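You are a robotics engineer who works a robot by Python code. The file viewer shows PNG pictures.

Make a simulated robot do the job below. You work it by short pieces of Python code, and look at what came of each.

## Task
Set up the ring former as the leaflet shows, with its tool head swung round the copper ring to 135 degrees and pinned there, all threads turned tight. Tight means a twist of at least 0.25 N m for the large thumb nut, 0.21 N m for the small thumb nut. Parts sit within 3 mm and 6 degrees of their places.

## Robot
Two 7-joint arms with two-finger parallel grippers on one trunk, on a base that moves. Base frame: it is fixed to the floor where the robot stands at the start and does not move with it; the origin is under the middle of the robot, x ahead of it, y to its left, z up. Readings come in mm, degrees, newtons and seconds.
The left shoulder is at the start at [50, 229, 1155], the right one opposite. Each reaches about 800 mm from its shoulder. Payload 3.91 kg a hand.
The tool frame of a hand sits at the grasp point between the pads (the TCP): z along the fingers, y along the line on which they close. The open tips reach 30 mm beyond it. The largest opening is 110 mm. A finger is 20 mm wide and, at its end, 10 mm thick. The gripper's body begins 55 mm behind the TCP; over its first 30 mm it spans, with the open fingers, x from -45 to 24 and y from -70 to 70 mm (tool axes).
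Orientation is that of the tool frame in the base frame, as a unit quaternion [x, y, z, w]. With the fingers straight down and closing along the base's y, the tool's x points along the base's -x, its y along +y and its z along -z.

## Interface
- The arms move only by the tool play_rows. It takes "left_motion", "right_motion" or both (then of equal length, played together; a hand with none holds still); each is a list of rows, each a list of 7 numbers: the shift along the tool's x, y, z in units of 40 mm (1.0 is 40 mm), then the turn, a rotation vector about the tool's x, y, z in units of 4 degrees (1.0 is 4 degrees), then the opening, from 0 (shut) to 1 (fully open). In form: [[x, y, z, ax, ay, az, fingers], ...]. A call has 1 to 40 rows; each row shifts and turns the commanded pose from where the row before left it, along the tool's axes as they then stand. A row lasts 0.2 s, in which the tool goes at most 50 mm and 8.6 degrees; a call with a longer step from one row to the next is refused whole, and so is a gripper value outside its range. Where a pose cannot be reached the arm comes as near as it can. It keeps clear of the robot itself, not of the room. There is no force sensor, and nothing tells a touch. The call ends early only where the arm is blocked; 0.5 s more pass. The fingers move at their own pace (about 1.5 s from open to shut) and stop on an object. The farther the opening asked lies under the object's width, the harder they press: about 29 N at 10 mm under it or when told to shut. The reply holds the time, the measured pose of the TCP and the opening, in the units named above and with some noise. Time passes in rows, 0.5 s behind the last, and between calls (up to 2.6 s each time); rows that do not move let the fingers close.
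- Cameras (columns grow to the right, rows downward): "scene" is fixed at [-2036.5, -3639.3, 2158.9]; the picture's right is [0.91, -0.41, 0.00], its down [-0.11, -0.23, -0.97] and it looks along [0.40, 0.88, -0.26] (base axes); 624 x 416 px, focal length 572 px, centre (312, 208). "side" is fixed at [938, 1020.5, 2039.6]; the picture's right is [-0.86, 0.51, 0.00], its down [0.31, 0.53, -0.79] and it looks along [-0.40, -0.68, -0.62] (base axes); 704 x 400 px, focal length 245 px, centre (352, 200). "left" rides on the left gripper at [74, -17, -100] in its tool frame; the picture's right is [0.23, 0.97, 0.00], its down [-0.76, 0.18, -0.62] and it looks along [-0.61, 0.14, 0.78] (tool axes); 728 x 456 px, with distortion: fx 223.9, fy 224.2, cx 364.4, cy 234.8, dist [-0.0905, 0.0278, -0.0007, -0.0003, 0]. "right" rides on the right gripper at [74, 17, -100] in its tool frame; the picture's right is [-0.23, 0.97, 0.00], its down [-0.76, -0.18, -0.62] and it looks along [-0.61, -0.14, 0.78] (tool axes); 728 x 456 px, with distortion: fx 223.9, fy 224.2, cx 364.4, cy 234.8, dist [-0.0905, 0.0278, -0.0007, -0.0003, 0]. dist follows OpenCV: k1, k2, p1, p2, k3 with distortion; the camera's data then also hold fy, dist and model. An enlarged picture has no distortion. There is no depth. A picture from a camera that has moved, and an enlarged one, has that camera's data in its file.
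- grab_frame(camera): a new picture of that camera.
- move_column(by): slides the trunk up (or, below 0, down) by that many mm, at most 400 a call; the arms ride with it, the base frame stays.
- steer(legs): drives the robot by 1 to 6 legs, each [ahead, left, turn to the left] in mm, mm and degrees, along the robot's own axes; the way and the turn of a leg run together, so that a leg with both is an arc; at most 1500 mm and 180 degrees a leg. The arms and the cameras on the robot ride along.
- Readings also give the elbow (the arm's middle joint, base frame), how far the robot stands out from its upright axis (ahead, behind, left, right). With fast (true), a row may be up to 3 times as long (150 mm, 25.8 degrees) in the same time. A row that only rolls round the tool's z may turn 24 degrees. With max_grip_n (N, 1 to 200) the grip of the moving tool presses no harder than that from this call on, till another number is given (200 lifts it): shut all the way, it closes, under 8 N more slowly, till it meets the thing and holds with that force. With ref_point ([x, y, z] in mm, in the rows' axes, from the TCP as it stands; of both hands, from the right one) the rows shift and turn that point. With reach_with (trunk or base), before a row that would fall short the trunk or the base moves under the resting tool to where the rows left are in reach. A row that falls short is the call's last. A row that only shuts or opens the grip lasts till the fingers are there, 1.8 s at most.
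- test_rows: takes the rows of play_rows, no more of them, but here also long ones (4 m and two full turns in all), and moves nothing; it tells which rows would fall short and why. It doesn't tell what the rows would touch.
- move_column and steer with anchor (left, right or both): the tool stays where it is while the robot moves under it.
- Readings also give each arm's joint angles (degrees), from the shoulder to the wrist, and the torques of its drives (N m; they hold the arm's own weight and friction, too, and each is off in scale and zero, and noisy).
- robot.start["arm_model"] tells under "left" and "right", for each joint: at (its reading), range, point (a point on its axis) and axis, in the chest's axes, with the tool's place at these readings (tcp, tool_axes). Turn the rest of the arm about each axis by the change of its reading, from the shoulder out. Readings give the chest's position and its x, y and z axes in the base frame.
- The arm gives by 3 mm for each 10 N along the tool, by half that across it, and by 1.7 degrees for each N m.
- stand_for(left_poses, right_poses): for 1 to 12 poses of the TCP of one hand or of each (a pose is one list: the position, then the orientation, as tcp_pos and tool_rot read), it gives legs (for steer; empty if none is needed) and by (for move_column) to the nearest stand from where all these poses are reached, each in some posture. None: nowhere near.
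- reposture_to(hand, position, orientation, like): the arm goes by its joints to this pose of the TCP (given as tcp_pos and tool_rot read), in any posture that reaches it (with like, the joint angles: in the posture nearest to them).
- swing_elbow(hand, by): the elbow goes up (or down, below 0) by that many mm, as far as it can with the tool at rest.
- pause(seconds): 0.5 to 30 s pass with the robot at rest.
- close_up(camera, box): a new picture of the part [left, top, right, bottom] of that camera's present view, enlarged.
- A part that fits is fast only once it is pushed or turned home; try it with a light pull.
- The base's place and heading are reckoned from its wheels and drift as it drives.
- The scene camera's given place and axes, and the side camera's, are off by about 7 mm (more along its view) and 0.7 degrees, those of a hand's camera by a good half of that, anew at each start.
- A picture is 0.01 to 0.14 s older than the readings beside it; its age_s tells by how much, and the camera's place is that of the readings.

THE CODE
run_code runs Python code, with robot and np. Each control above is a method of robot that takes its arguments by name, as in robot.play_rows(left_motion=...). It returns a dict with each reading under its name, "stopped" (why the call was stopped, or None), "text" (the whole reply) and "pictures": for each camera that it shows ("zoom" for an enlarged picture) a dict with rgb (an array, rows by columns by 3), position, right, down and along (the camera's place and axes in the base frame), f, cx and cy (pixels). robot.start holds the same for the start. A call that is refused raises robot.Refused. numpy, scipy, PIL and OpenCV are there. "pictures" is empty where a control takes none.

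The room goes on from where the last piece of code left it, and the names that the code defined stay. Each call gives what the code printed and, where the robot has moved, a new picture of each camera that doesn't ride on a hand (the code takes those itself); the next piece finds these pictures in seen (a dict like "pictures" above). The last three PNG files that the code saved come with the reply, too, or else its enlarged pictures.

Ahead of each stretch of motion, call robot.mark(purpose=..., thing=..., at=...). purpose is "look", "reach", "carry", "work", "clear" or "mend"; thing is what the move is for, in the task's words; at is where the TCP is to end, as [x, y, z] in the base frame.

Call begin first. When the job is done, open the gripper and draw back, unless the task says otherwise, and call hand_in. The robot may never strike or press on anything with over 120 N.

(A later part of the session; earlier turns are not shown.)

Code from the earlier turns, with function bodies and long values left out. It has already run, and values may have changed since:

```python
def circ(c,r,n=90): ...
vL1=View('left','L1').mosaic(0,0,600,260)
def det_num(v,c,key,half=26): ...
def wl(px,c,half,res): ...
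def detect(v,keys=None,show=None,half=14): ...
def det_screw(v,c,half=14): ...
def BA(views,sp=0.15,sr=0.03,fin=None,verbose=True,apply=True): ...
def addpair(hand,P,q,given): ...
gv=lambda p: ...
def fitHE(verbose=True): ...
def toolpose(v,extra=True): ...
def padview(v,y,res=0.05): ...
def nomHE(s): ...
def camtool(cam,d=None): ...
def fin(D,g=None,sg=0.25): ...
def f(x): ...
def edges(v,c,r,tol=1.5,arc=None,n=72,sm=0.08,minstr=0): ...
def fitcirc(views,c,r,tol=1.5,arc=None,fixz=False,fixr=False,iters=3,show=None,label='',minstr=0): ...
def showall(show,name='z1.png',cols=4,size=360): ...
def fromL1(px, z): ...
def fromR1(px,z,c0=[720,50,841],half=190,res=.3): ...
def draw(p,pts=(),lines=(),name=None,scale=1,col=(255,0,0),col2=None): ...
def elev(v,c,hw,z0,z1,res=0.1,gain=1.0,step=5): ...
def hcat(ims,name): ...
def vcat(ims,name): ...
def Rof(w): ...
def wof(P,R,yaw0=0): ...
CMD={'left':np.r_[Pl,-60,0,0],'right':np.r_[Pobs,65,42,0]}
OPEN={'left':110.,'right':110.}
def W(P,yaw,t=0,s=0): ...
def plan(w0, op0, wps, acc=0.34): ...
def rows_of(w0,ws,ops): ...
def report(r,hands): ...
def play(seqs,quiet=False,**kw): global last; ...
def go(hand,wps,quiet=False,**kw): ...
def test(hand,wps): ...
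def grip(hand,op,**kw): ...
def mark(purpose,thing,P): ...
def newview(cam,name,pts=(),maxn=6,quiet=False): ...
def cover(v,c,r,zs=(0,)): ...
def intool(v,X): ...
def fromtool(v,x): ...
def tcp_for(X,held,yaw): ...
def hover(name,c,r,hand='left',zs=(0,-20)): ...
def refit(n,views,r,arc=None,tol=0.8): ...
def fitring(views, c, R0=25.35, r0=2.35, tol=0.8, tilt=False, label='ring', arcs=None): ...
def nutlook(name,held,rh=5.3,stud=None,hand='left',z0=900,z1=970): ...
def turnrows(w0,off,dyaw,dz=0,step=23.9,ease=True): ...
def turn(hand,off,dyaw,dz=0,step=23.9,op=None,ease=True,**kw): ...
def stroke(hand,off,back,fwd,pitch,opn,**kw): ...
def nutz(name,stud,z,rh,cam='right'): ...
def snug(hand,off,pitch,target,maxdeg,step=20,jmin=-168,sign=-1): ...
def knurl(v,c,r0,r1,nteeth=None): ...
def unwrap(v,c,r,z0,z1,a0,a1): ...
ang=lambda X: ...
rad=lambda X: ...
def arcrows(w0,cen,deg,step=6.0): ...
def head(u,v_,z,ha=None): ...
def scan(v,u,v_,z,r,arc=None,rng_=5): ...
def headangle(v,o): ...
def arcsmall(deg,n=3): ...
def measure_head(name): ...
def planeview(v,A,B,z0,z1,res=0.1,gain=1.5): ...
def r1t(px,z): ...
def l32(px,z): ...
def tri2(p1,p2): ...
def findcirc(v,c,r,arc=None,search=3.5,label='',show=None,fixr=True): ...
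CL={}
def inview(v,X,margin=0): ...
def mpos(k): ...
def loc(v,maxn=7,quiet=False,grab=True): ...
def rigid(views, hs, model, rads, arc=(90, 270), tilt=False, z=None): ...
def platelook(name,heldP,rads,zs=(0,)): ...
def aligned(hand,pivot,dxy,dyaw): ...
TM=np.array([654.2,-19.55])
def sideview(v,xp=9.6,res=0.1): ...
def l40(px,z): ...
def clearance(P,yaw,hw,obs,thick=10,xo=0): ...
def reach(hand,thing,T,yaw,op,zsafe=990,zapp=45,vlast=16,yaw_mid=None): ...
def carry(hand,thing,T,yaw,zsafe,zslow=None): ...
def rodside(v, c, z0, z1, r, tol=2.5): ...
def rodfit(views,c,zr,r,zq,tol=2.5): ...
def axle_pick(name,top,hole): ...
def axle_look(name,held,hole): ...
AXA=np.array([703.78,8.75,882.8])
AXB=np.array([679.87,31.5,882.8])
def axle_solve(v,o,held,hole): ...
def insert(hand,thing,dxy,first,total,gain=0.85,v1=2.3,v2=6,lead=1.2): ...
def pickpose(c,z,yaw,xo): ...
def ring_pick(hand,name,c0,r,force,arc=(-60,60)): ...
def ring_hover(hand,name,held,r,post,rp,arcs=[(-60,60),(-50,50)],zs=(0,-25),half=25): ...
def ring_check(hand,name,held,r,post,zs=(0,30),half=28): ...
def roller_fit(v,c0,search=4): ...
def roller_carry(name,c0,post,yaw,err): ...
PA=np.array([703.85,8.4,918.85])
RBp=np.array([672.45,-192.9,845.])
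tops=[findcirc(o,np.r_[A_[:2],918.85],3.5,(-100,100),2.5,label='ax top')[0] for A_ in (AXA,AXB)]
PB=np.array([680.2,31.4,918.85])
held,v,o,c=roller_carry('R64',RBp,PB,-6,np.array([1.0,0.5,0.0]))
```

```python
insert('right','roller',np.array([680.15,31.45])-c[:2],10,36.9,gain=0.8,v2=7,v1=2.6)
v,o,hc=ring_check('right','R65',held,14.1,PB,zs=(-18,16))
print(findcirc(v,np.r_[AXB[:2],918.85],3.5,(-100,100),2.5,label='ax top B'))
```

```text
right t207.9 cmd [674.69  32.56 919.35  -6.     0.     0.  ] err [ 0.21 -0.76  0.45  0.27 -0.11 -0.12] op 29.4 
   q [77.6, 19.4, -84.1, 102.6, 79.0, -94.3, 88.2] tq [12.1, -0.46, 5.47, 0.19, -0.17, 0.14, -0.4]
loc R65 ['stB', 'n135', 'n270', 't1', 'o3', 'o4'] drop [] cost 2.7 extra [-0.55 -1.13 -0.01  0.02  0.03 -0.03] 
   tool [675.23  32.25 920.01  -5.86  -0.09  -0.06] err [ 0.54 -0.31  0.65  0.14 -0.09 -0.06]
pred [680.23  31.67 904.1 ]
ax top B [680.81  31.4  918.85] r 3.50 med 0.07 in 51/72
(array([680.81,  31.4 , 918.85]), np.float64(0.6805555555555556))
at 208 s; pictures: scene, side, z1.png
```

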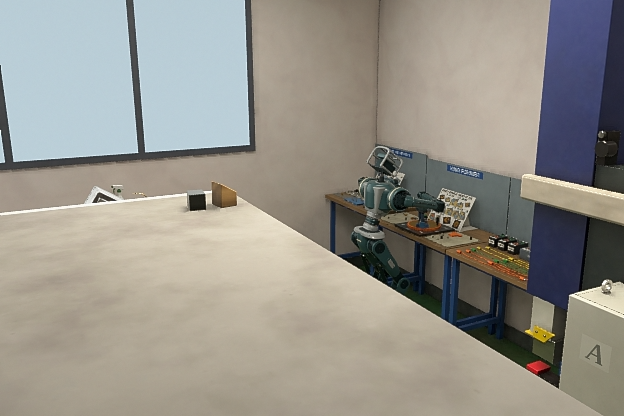

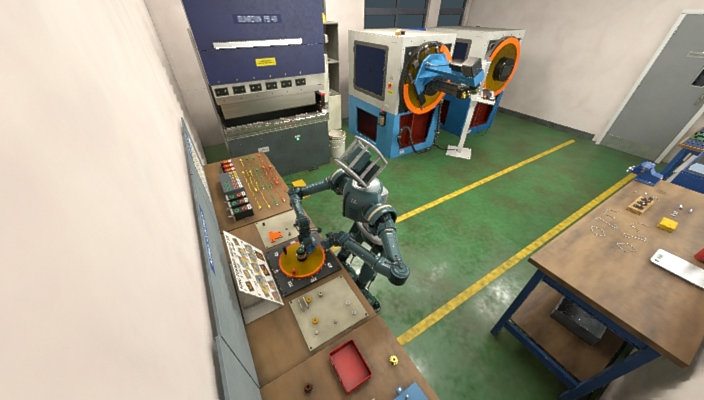

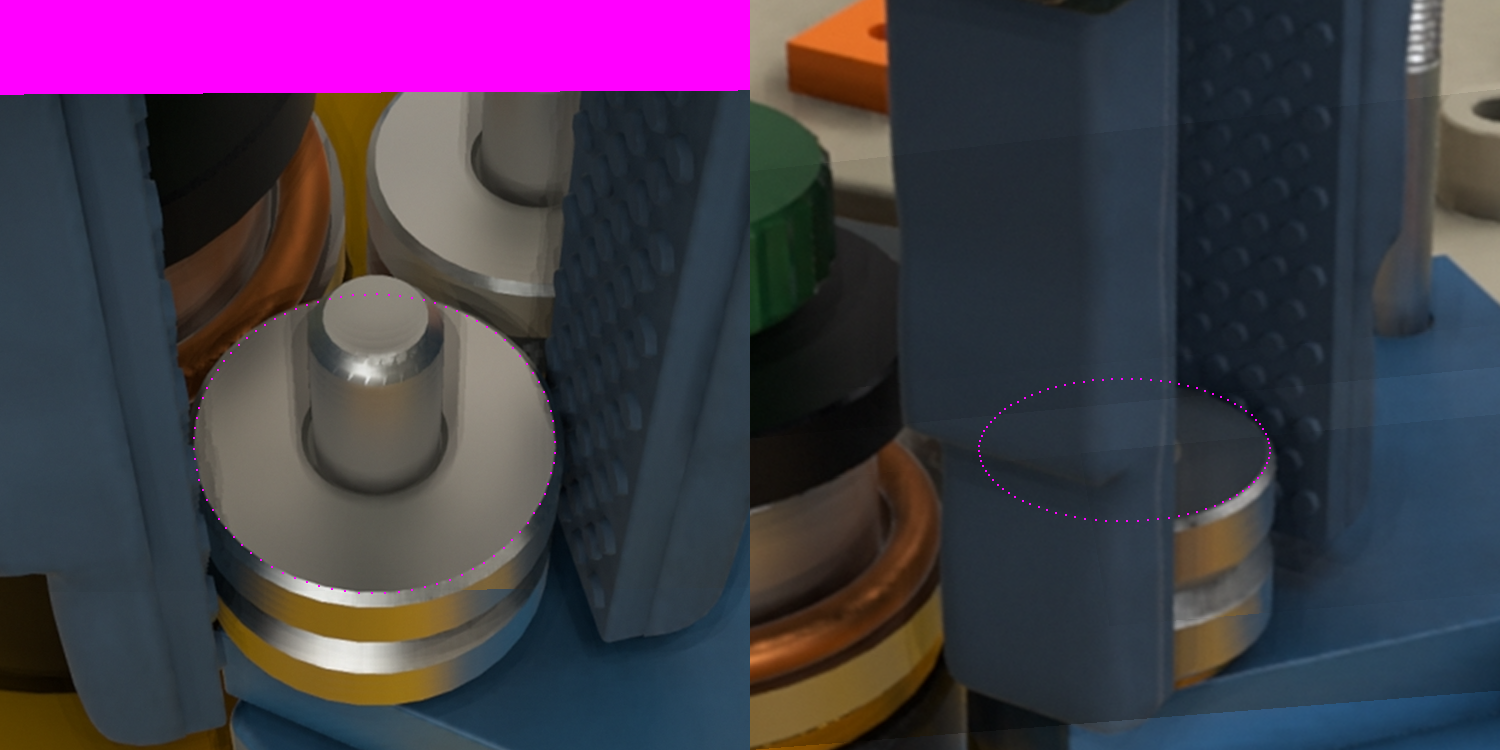

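```python
mark('clear','roller',CMD['right']); grip('right',35)
SPB=np.array([661.0,-257.3,848.9]); ERRR=np.array([0.4,0.2,-0.3])
reach('right','black spacer',pickpose(SPB,863,46,1.5),46,32)
v=newview('right','R66'); cover(v,SPB,16,(0,-20))
c,q=findcirc(v,SPB,8.8,(-80,80),4,label='sp'); print(intool(v,c),q)
o=newview('left','R66o',quiet=True); cover(o,head(80,0,900),60,(-20,32))
tops=[findcirc(o,np.r_[A_[:2],918.85],3.5,(-100,100),2.5,label='ax top')[0] for A_ in (AXA,AXB)]
def box(u0,u1,vv,z):
    P=[head(u0,-vv,z),head(u1,-vv,z),head(u1,vv,z),head(u0,vv,z),head(u0,-vv,z)]
    return np.vstack([np.linspace(P[i],P[i+1],25) for i in range(4)])
def box0(u0,u1,vv,z):
    P=[head(u0,-vv,z,1.135),head(u1,-vv,z,1.135),head(u1,vv,z,1.135),head(u0,vv,z,1.135),head(u0,-vv,z,1.135)]
    return np.vstack([np.linspace(P[i],P[i+1],25) for i in range(4)])
hcat([draw(o.aim(head(110,0,915),40,700),lines=[box(114,128,20,917)]),draw(vL1.aim(head(110,0,915,1.135),40,700),lines=[box0(114,128,20,917)])],'z2.png')
hcat([draw(v.aim(SPB,28,750),lines=[circ(c,8.8)]),draw(o.aim(np.r_[(AXA+AXB)[:2]/2,900],35,750),lines=[circ(np.r_[A_[:2],903.8],14.1) for A_ in (AXA,AXB)]+[circ(t,3.5,30) for t in tops])],'z1.png')
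```

```text
right t209.0 cmd [674.69  32.56 919.35  -6.     0.     0.  ] err [ 0.81 -0.26 -1.45  0.27 -0.11 -0.12] op 34.5 
   q [77.5, 19.4, -84.2, 102.6, 79.0, -94.2, 88.2] tq [12.08, -0.54, 5.51, 0.22, -0.05, 0.07, -0.26]
right t212.8 cmd [ 661.64 -256.42  863.3    46.      0.      0.  ] err [-0.84  0.62 -0.4  -0.2  -0.11  0.04] op 31.8 
   q [64.0, 68.2, -79.9, 114.8, 75.4, -81.3, 1.3] tq [8.57, 3.34, 4.98, 0.12, -0.11, -0.02, -0.29]
loc R66 ['t1', 't3'] drop [] cost 1.1 extra [-0.95 -0.04 -0.55 -0.01 -0.02 -0.03] 
   tool [ 660.99 -254.61  863.17   45.77    0.06    0.04] err [-0.65  1.81 -0.13 -0.23  0.06  0.04]
sp [ 660.4  -257.45  848.9 ] r 8.80 med 0.05 in 60/72
[ 2.47 -1.56 14.27] 0.8611111111111112
ax top [703.69   8.03 918.85] r 3.50 med 0.10 in 47/68
ax top [680.63  31.08 918.85] r 3.50 med 0.13 in 31/57
at 213 s; pictures: scene, side, z2.png, z1.png
```

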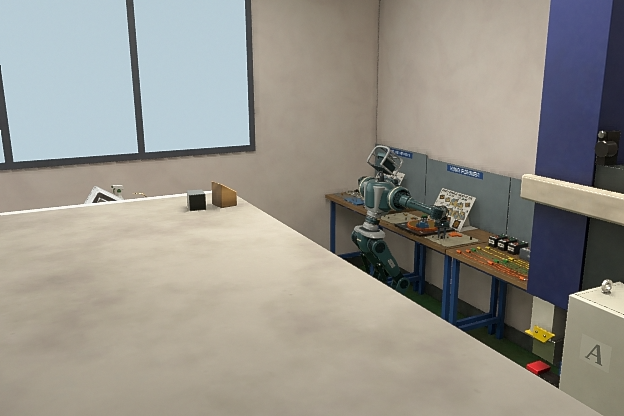

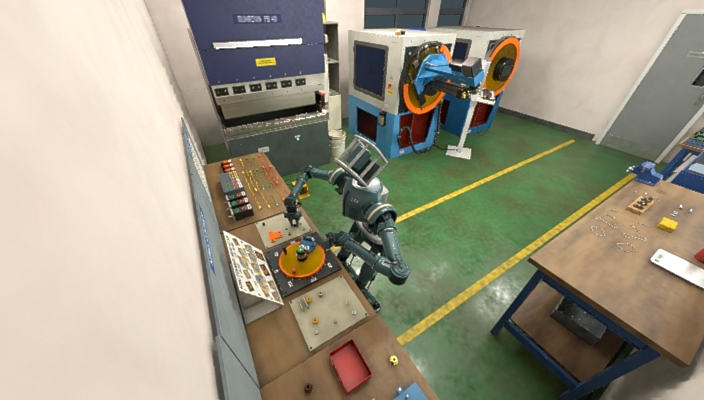

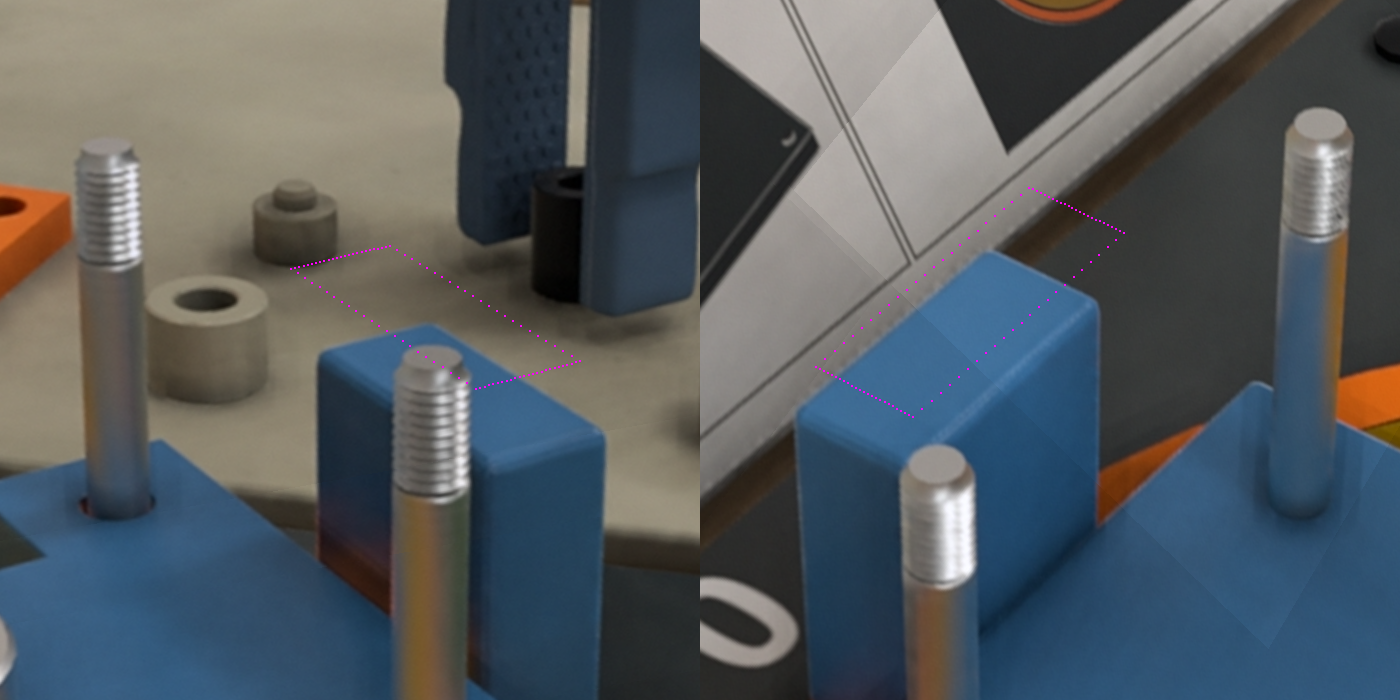

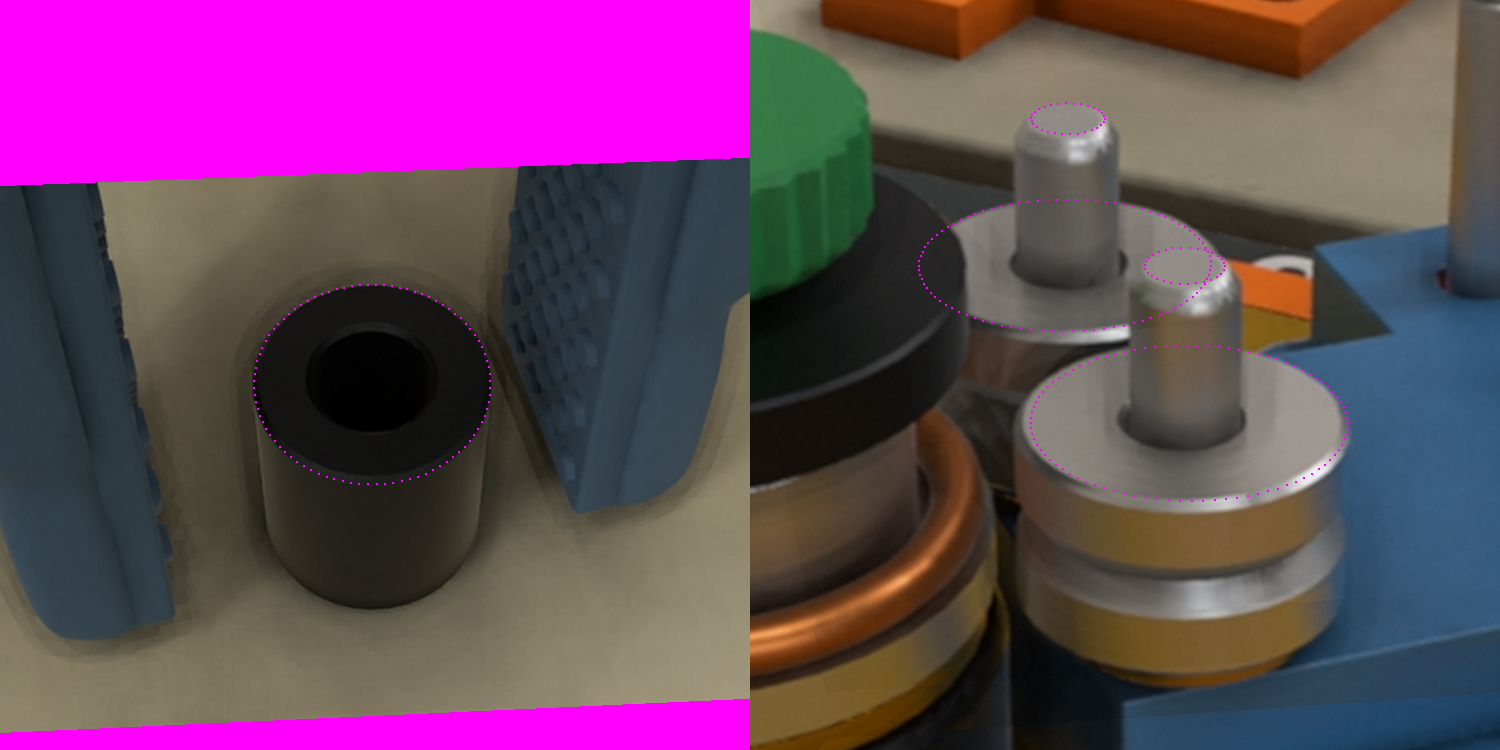

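```python
def spacer_carry(name,c0,post,err):
    held=ring_pick('right',name+'a',c0,8.8,20,arc=(-50,50))
    T=tcp_for(post+[0,0,22+3.5],held,46)-err
    carry('right','black spacer',T,46,995)
    v,o=hover(name,post+[0,0,20],14,hand='right',zs=(6,-42)); hc=fromtool(v,held); c,q=findcirc(v,hc,8.8,(-50,50),1.5,label='top'); print('pred',hc,q)
    rt,d0,sl,sc=rodside(o,post,post[2]-40,post[2]-17,4,2.0); side=d0+sl*12; print('post side %.2f score %.2f'%(side,sc),post[:2]+rt*side)
    m=post+[0,0,8]
    hcat([draw(q.aim(m,26,750),lines=[circ(c,8.8),circ(c-[0,0,21.7],9),circ(post,3,30)],pts=[c]) for q in (v,o)],'z1.png')
    return held,v,o,c
SA=np.array([680.1,-44.45,930.9]); SB=np.array([628.28,5.35,930.9])
held,v,o,c=spacer_carry('R67',SPB,SB,np.array([0.4,0,-0.4]))
```

```text
right t213.8 cmd [ 661.64 -256.42  863.3    46.      0.      0.  ] err [-0.84  0.62 -0.4  -0.2  -0.11  0.04] op 17.3 
   q [64.0, 68.2, -79.9, 114.9, 75.4, -81.3, 1.3] tq [8.5, 3.39, 5.04, 0.51, -0.1, 0.01, -0.29]
held [ 659.34 -256.37  848.9 ] r 8.80 med 0.03 in 69/71
held [ 2.41 -0.09 14.26] 0.9583333333333334
right t217.1 cmd [629.49   7.15 971.06  46.     0.     0.  ] err [-1.59 -0.65 -1.56 -0.2  -0.11  0.04] op 17.3 
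   q [82.0, 25.2, -82.1, 115.8, 85.5, -97.1, 44.2] tq [11.48, 0.66, 4.99, -0.03, -0.16, 0.14, -0.31]
loc R67 ['stA', 'n135', 'n180', 'n90', 'n225', 'o3'] drop [] cost 4.0 extra [-0.14 -0.04 -0.56  0.04  0.02 -0.07] 
   tool [630.2    6.09 969.75  45.77  -0.03   0.08] err [ 0.7  -1.06 -1.31 -0.23 -0.03  0.08]
loc R67o ['nuthole', 'n180', 'n135', 't1'] drop [] cost 3.5 extra [ 1.45 -0.35 -0.59  0.03 -0.05  0.05] 
   tool [ 599.44  165.93 1041.84  -80.06   45.89   -0.15] err [ 1.61 -0.71 -1.71 -0.06 -0.11 -0.15]
top [628.59   4.48 955.49] r 8.80 med 0.02 in 63/63
pred [628.56   4.31 955.49] 0.875
post side -0.02 score 1.85 [628.3    5.36]
at 217 s; pictures: scene, side, z1.png
```

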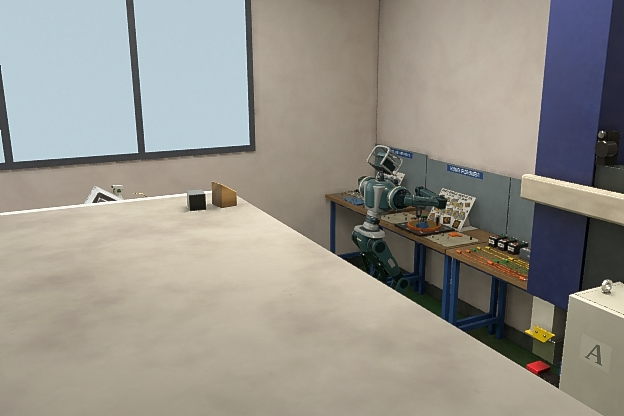

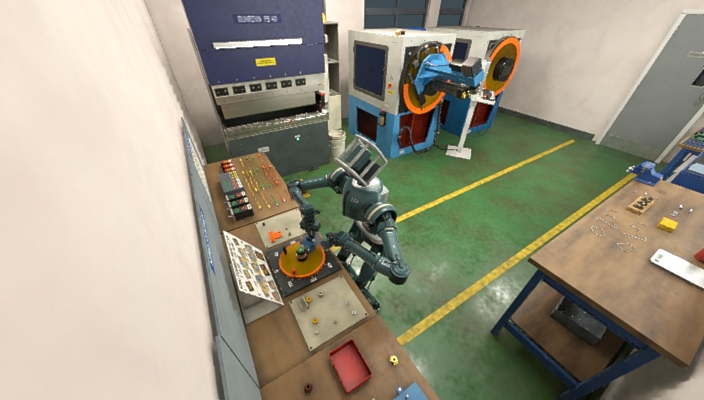

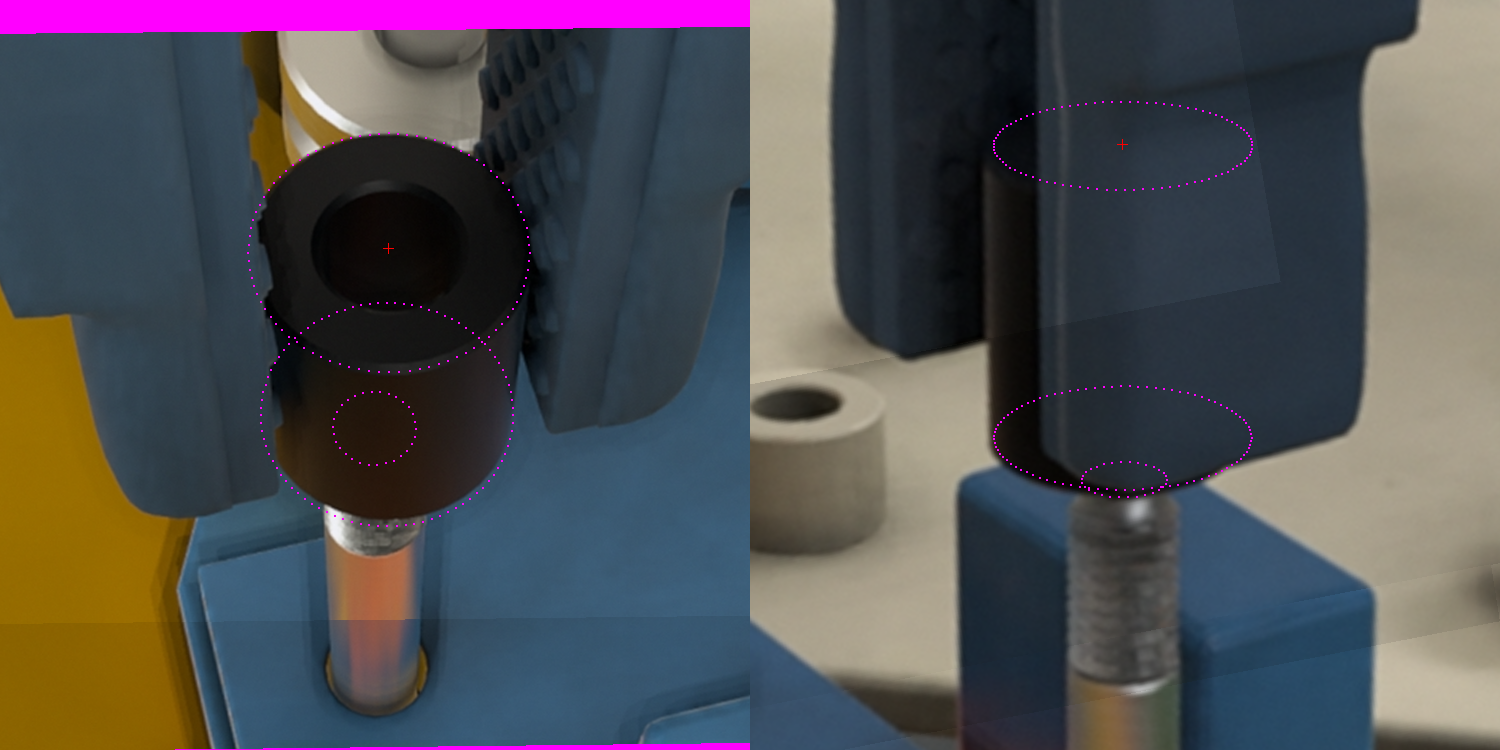

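```python
insert('right','black spacer',SB[:2]-(c[:2]+[0.2,0.15]),9,50.9,gain=0.8,v2=9,v1=2.4,lead=0.8)
v,o,hc=ring_check('right','R68',held,8.8,SB,zs=(-22,27))
```

```text
right t219.2 cmd [629.08   7.72 920.16  46.     0.     0.  ] err [-0.08 -1.32 -0.66 -0.2  -0.11  0.04] op 17.3 
   q [77.0, 25.3, -86.4, 114.9, 78.6, -93.1, 43.3] tq [11.12, -0.01, 5.34, 0.0, -0.13, 0.05, -0.27]
loc R68 ['stB', 'stA', 'n135', 'n180', 'n90', 'n225'] drop [] cost 3.2 extra [-0.25  0.02 -0.26  0.04 -0.01 -0.03] 
   tool [629.95   7.08 919.97  45.78  -0.01   0.1 ] err [ 0.87 -0.64 -0.19 -0.22 -0.01  0.1 ]
pred [628.31   5.31 905.71]
at 219 s; pictures: scene, side, z1.png
```

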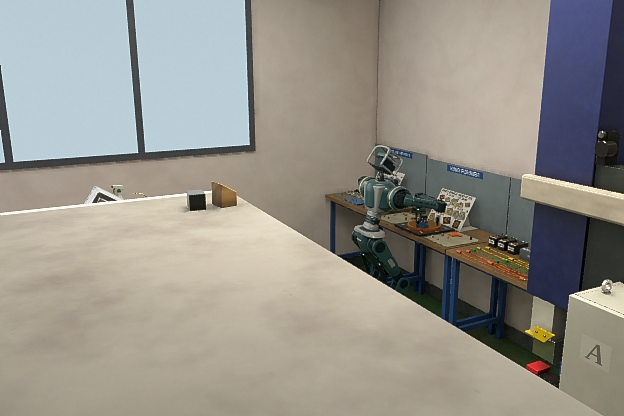

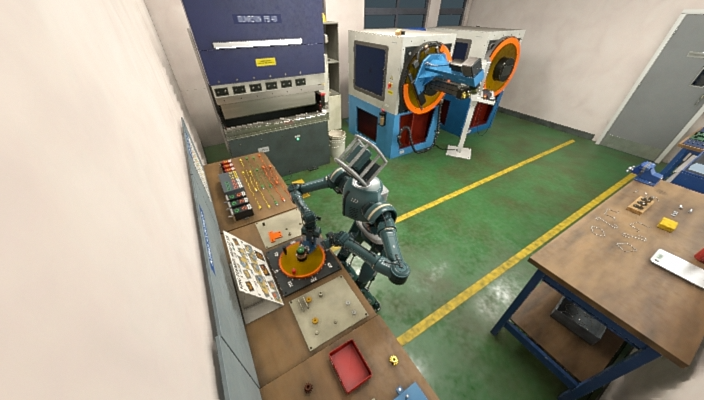

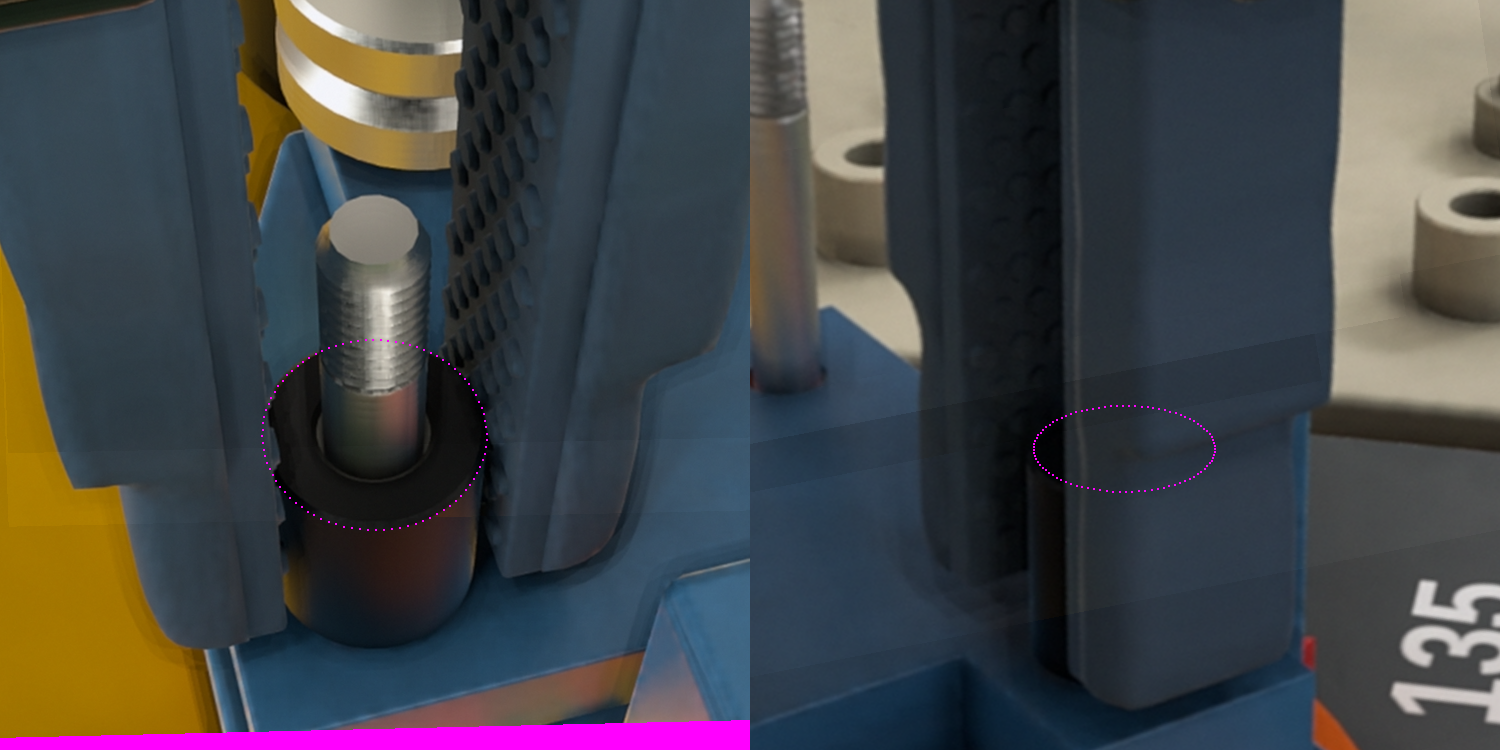

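```python
import inspect
print(CMD, OPEN, ERRR)
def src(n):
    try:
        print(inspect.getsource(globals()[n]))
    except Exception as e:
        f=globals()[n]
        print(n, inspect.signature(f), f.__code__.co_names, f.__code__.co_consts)
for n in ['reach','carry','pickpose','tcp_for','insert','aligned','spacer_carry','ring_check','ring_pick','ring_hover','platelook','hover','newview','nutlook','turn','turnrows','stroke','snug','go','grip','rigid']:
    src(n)
print(list(CL.keys()) if isinstance(CL,dict) else CL)
```

```text
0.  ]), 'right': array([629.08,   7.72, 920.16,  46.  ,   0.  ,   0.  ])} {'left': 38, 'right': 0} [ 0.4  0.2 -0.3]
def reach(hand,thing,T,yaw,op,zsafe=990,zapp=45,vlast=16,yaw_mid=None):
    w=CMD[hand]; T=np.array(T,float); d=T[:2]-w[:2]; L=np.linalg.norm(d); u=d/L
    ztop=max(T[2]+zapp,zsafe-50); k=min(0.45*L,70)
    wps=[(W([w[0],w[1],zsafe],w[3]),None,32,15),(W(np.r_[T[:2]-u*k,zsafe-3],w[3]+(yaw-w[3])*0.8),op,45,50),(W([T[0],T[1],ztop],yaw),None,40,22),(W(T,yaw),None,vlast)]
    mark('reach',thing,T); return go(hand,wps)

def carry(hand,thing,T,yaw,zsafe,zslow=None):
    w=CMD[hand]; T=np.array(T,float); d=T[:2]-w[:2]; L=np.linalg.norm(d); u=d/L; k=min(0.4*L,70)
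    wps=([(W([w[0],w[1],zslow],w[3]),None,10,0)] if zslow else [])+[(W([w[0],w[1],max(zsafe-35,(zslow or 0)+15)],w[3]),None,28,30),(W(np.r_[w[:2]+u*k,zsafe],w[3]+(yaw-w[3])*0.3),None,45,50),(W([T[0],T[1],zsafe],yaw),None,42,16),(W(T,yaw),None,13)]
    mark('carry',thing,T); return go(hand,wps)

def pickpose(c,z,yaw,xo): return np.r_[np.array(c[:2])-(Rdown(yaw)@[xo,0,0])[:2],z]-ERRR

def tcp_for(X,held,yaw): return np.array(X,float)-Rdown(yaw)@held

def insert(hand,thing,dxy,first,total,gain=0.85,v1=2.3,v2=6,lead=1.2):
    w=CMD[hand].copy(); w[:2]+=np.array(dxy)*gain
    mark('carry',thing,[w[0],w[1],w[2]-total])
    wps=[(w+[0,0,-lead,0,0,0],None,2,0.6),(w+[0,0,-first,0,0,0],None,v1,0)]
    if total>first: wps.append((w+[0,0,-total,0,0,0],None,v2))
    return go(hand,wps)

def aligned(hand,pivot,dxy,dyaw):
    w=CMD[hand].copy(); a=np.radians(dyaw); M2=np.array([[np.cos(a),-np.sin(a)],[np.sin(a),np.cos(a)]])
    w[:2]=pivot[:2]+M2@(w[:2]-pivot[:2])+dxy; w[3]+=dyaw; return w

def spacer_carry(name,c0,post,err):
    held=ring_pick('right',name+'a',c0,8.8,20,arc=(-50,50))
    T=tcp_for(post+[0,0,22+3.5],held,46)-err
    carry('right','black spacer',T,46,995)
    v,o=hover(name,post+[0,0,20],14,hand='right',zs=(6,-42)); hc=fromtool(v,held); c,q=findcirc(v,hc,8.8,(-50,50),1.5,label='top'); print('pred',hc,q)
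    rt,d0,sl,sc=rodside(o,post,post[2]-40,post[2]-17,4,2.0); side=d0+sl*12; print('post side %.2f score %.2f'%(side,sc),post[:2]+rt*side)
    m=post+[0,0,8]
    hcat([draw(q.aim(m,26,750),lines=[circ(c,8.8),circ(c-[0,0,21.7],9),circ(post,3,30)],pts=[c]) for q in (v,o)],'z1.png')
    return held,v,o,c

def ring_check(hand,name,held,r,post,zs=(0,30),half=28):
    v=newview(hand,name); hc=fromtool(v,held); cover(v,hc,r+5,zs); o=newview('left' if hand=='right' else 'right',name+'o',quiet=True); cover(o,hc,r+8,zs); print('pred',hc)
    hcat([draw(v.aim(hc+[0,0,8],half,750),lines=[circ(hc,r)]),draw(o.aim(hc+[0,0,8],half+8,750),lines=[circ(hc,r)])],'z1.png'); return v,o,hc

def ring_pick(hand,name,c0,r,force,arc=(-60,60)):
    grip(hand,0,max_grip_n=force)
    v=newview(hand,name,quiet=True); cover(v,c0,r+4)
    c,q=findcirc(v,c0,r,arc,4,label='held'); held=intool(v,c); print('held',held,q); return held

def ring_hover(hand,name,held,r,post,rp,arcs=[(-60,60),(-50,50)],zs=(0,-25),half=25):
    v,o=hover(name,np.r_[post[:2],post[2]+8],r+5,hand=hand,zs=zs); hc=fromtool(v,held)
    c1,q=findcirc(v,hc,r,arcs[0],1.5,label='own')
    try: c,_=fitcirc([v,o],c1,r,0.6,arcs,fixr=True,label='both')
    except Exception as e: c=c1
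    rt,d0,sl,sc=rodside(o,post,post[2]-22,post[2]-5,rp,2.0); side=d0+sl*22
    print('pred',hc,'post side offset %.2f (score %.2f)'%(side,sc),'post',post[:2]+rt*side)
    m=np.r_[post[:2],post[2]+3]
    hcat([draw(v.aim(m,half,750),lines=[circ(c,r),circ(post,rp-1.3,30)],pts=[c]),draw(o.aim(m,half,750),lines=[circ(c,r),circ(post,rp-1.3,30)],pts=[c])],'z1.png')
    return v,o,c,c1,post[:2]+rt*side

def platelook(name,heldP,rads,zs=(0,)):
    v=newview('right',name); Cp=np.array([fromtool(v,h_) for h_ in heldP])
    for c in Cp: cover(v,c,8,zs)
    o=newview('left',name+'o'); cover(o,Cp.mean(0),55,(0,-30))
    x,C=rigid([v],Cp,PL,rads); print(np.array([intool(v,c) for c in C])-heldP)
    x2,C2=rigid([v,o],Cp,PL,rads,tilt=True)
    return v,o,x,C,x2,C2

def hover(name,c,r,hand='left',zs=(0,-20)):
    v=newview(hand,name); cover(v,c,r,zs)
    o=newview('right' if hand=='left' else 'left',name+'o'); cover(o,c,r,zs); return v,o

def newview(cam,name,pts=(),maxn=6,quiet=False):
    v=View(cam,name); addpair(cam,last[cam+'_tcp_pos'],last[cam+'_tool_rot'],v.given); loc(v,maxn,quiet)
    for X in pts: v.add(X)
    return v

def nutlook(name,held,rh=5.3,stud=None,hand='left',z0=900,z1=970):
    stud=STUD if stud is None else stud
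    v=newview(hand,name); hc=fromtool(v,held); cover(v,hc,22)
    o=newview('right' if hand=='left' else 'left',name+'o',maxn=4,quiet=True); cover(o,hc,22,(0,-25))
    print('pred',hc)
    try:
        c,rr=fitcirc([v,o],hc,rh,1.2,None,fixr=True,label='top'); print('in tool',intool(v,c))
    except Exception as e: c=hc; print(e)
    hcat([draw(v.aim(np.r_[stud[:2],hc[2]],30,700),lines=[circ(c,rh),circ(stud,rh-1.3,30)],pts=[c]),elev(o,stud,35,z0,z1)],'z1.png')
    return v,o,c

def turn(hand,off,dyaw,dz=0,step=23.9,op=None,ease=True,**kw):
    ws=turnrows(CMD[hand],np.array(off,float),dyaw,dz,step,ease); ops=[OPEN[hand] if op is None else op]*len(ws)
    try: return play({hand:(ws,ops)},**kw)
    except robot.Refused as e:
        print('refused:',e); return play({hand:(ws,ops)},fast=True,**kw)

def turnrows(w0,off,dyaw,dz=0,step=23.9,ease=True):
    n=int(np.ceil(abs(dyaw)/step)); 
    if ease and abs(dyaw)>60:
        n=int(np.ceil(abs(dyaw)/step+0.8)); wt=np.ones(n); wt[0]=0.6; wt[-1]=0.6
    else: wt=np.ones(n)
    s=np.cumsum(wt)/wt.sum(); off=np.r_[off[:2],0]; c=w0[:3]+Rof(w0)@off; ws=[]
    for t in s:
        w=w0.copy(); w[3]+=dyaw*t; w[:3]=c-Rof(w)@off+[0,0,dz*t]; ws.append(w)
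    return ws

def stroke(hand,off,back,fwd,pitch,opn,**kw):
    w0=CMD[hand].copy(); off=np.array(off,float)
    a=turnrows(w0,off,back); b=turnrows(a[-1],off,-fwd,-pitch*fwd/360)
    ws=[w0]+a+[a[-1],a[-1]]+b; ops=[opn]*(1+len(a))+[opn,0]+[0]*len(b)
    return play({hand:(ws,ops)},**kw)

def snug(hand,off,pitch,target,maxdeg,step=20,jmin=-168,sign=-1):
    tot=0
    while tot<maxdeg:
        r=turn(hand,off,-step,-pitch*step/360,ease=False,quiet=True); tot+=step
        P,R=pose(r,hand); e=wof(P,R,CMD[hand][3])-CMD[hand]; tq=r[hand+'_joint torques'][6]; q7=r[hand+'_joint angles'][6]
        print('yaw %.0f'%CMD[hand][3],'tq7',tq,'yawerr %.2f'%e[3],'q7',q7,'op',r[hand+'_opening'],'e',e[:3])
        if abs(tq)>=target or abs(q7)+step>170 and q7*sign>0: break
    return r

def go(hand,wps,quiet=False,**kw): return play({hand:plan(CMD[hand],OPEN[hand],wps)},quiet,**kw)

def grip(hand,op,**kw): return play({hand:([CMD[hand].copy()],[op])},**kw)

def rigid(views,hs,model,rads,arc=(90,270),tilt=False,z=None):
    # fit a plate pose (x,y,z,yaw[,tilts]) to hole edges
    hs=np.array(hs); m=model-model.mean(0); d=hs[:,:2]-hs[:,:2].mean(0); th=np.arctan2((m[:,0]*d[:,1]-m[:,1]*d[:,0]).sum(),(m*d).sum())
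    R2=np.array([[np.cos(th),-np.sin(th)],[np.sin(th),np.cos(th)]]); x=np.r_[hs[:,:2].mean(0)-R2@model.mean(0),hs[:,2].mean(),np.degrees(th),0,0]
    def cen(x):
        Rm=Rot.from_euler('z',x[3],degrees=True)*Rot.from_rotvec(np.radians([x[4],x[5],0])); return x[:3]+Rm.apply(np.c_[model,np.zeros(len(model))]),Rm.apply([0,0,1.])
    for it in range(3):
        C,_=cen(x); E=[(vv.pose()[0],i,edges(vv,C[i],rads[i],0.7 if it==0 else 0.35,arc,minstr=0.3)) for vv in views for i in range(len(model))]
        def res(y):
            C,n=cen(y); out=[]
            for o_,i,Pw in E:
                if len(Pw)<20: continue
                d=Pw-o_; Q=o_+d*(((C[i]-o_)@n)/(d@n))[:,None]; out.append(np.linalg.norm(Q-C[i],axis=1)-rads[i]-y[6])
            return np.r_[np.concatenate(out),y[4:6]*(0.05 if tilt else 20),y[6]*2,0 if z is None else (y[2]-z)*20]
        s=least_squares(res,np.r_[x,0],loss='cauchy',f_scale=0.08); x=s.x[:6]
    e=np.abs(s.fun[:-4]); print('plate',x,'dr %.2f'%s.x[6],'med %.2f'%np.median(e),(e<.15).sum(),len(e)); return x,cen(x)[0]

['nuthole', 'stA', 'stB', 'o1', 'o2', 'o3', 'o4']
at 219 s; pictures: none, as the robot has not moved
```

```python
SPA=np.array([845.58,-376.92,848.9])
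mark('clear','black spacer',CMD['right'][:3]); r=grip('right',26)
r=reach('right','black spacer',pickpose(SPA,863,46,1.5),46,32)
v=newview('right','R70p'); cover(v,SPA,14)
c,q=findcirc(v,SPA,8.8,(-50,50),3,label='sp'); print(c,q,intool(v,c))
o=newview('left','R70po')
hcat([draw(v.aim(SPA,40,750),lines=[circ(c,8.8)]),o.aim(np.r_[TM[:2],905],70,750)],'z1.png')
```

```text
right t219.8 cmd [629.08   7.72 920.16  46.     0.     0.  ] err [-0.08 -1.32 -0.66 -0.2  -0.11  0.04] op 26.2 
   q [77.0, 25.3, -86.4, 114.9, 78.6, -93.1, 43.3] tq [10.94, 0.33, 4.99, 0.62, -0.09, 0.01, -0.31]
right t224.2 cmd [ 846.22 -376.04  863.3    46.      0.      0.  ] err [ 0.38 -1.36  0.6  -0.2  -0.11  0.04] op 32.4 
   q [74.7, 45.4, -79.8, 50.8, 82.3, -82.6, -40.6] tq [13.59, 1.54, 3.91, -0.39, -0.15, 0.07, -0.39]
loc R70p ['t3', 'o2', 'o4', 'o3'] drop [] cost 2.8 extra [ 0.75  0.87 -0.13 -0.    0.03 -0.01] 
   tool [ 846.04 -376.4   864.04   45.71    0.07   -0.02] err [-0.18 -0.36  0.74 -0.29  0.07 -0.02]
sp [ 845.45 -377.24  848.9 ] r 8.80 med 0.02 in 72/72
[ 845.45 -377.24  848.9 ] 1.0 [ 1.04 -0.16 15.14]
loc R70po ['nuthole', 'stB', 'n180', 'stA', 'n135', 't1'] drop [] cost 5.3 extra [ 1.28 -0.21 -0.5   0.05 -0.03  0.05] 
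   tool [ 599.38  165.7  1042.17  -80.03   45.87   -0.16] err [ 1.55 -0.94 -1.38 -0.03 -0.13 -0.16]
Traceback (most recent call last):
  File "code96", line 8, in <module>
    hcat([draw(v.aim(SPA,40,750),lines=[circ(c,8.8)]),o.aim(np.r_[TM[:2],905],70,750)],'z1.png')
    ~~~~^^^^^^^^^^^^^^^^^^^^^^^^^^^^^^^^^^^^^^^^^^^^^^^^^^^^^^^^^^^^^^^^^^^^^^^^^^^^^^^^^^^^^^^^
  File "code23", line 22, in hcat
    S=Image.new('RGB',(sum(i.width for i in ims),max(i.height for i in ims))); x=0
                       ~~~^^^^^^^^^^^^^^^^^^^^^^
  File "code23", line 22, in <genexpr>
    S=Image.new('RGB',(sum(i.width for i in ims),max(i.height for i in ims))); x=0
                           ^^^^^^^
AttributeError: 'dict' object has no attribute 'width'
at 224 s; pictures: scene, side, 1580_zoom.png, 1581_zoom.png, 1582_zoom.png
```

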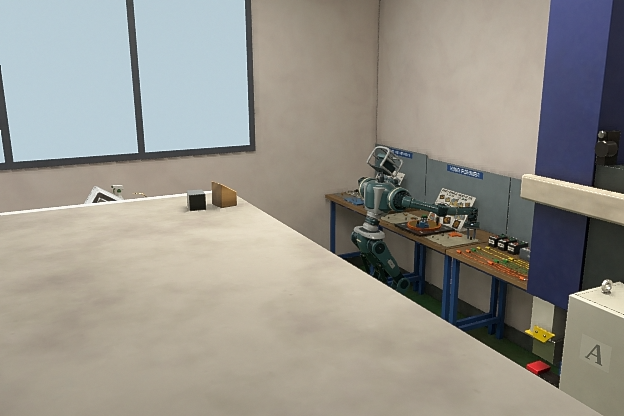

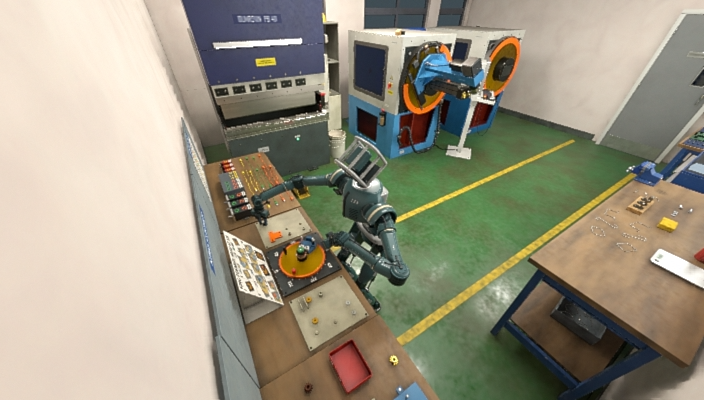

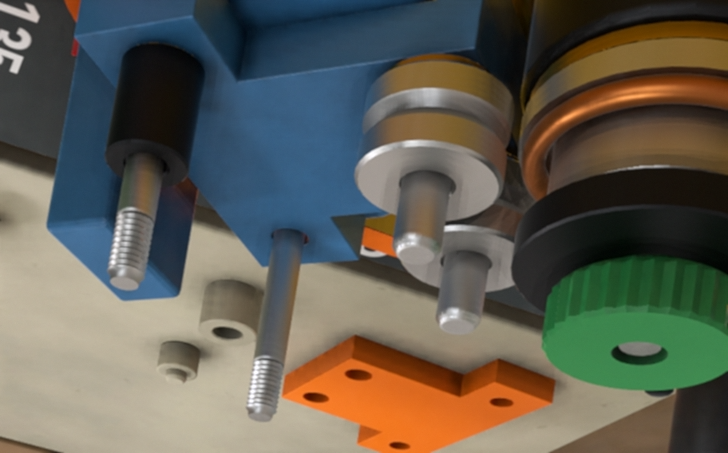

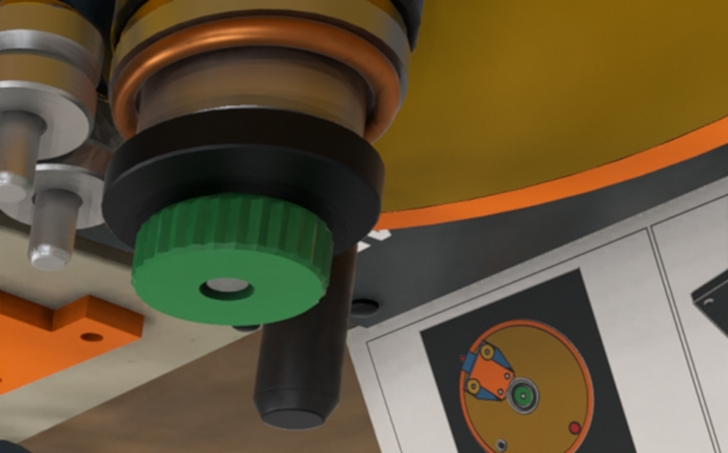

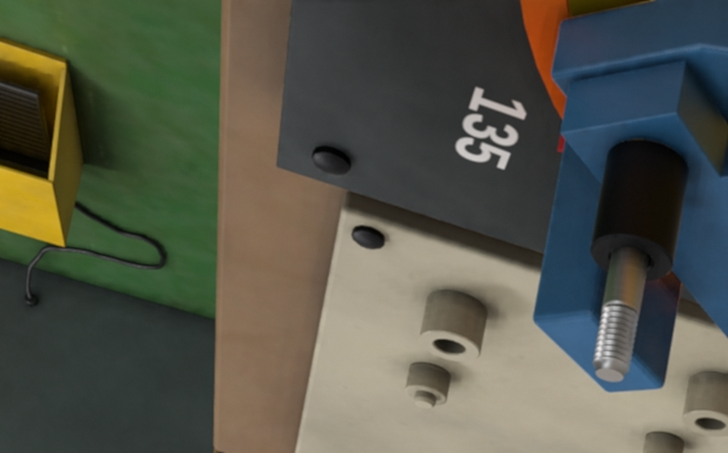

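```python
SPA=c.copy()
held,v,o,c=spacer_carry('R70',SPA,SA,np.array([0.2,-0.3,0.0]))
print(SA,c)
```

```text
right t225.5 cmd [ 846.22 -376.04  863.3    46.      0.      0.  ] err [ 0.48 -1.36  0.5   0.16  0.04  0.11] op 17.3 
   q [74.6, 45.3, -79.8, 50.8, 82.2, -82.6, -41.0] tq [14.13, 2.21, 4.03, 0.27, -0.05, 0.12, -0.28]
held [ 845.61 -377.3   848.9 ] r 8.80 med 0.02 in 67/70
held [ 1.07 -0.09 14.96] 0.9027777777777778
right t229.1 cmd [680.57 -43.32 971.36  46.     0.     0.  ] err [ 1.43 -0.08 -0.46  0.16 -0.11  0.04] op 17.3 
   q [83.1, 32.7, -80.6, 110.1, 86.4, -97.2, 30.7] tq [11.51, 0.39, 5.54, -0.58, -0.12, 0.06, -0.37]
loc R70 ['stB', 'n135', 'n90', 'n180', 'o3', 'o4'] drop [] cost 2.3 extra [ 0.59  0.49 -0.33  0.01 -0.05  0.04] 
   tool [681.32 -43.04 970.7   46.12   0.12   0.06] err [ 0.75  0.28 -0.66  0.12  0.12  0.06]
loc R70o ['nuthole', 'stB', 'n180', 'n135', 't1'] drop [] cost 4.6 extra [ 1.36 -0.17 -0.56  0.04 -0.04  0.05] 
   tool [ 599.44  165.88 1042.13  -80.04   45.88   -0.16] err [ 1.61 -0.76 -1.42 -0.04 -0.12 -0.16]
top [680.65 -43.72 955.74] r 8.80 med 0.02 in 68/68
pred [680.66 -43.83 955.74] 0.9444444444444444
post side 0.04 score 1.71 [680.06 -44.46]
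[680.1  -44.45 930.9 ] [680.65 -43.72 955.74]
at 229 s; pictures: scene, side, z1.png
```

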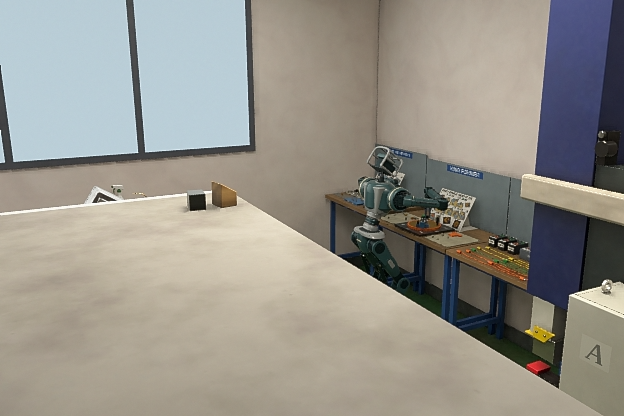

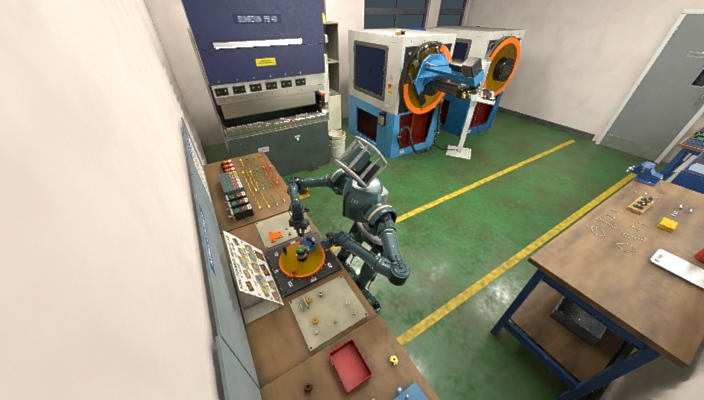

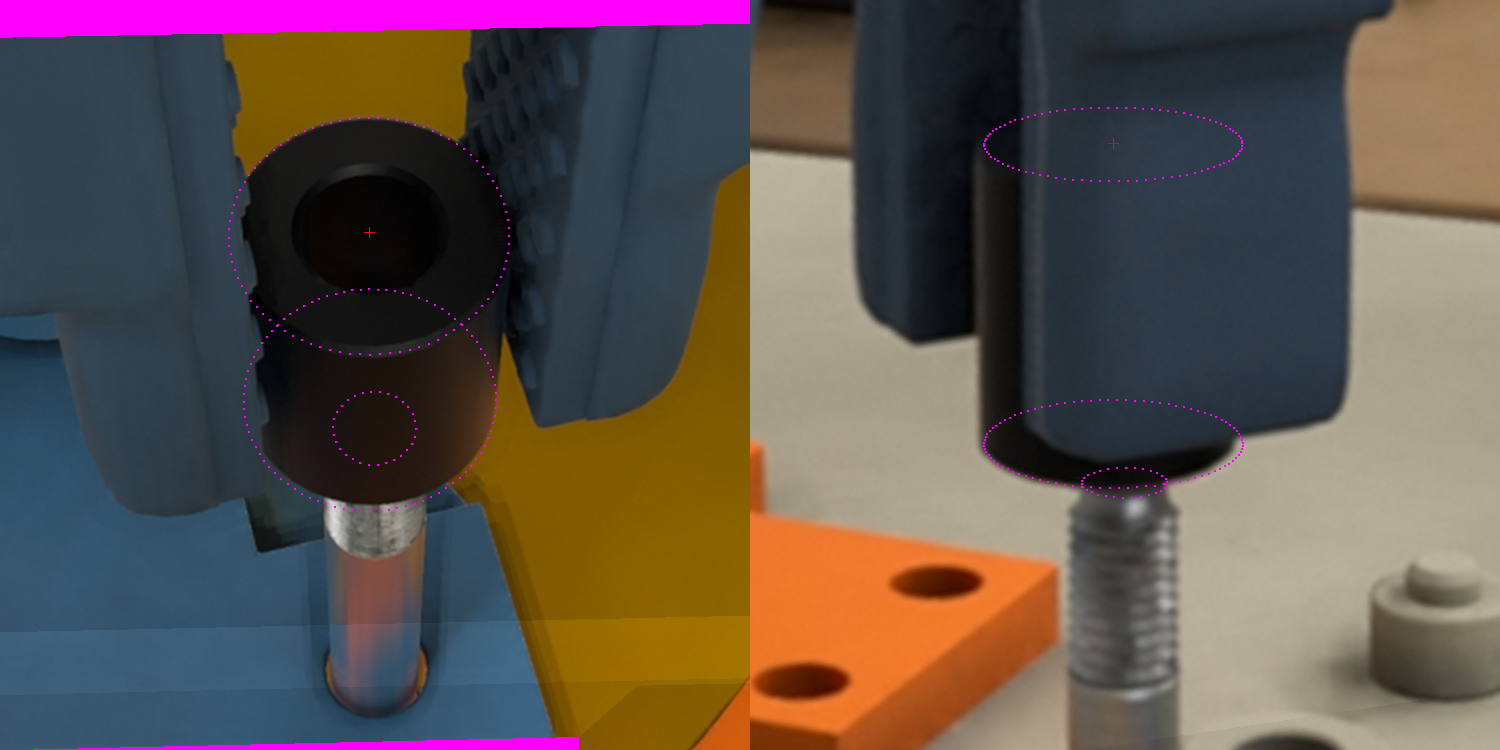

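```python
r=insert('right','black spacer',SA[:2]-c[:2],9,c[2]-904.5,gain=0.8,v2=9,v1=2.4,lead=0.8)
v,o,hc=ring_check('right','R71',held,8.8,SA,zs=(-22,0,30))
c,q=findcirc(v,hc,8.8,(-50,50),1.5,label='top'); print(c,q,intool(v,c))
```

```text
right t231.2 cmd [680.13 -43.9  920.13  46.     0.     0.  ] err [-0.33 -0.7  -0.03  0.16 -0.06  0.15] op 17.3 
   q [77.9, 33.2, -83.9, 109.8, 80.3, -92.7, 29.8] tq [11.92, 0.34, 5.39, 0.07, -0.14, 0.09, -0.33]
loc R71 ['stA', 'stB', 'n135', 'n90', 'n180', 'o3'] drop [] cost 4.8 extra [ 0.92 -0.22 -0.2   0.04  0.02  0.02] 
   tool [680.53 -44.38 920.27  46.13   0.13   0.07] err [ 0.4  -0.47  0.14  0.13  0.13  0.07]
pred [679.87 -45.17 905.3 ]
top [680.01 -45.14 905.3 ] r 8.80 med 0.11 in 33/56
[680.01 -45.14 905.3 ] 0.4305555555555556 [ 0.95 -0.17 14.97]
at 231 s; pictures: scene, side, z1.png
```

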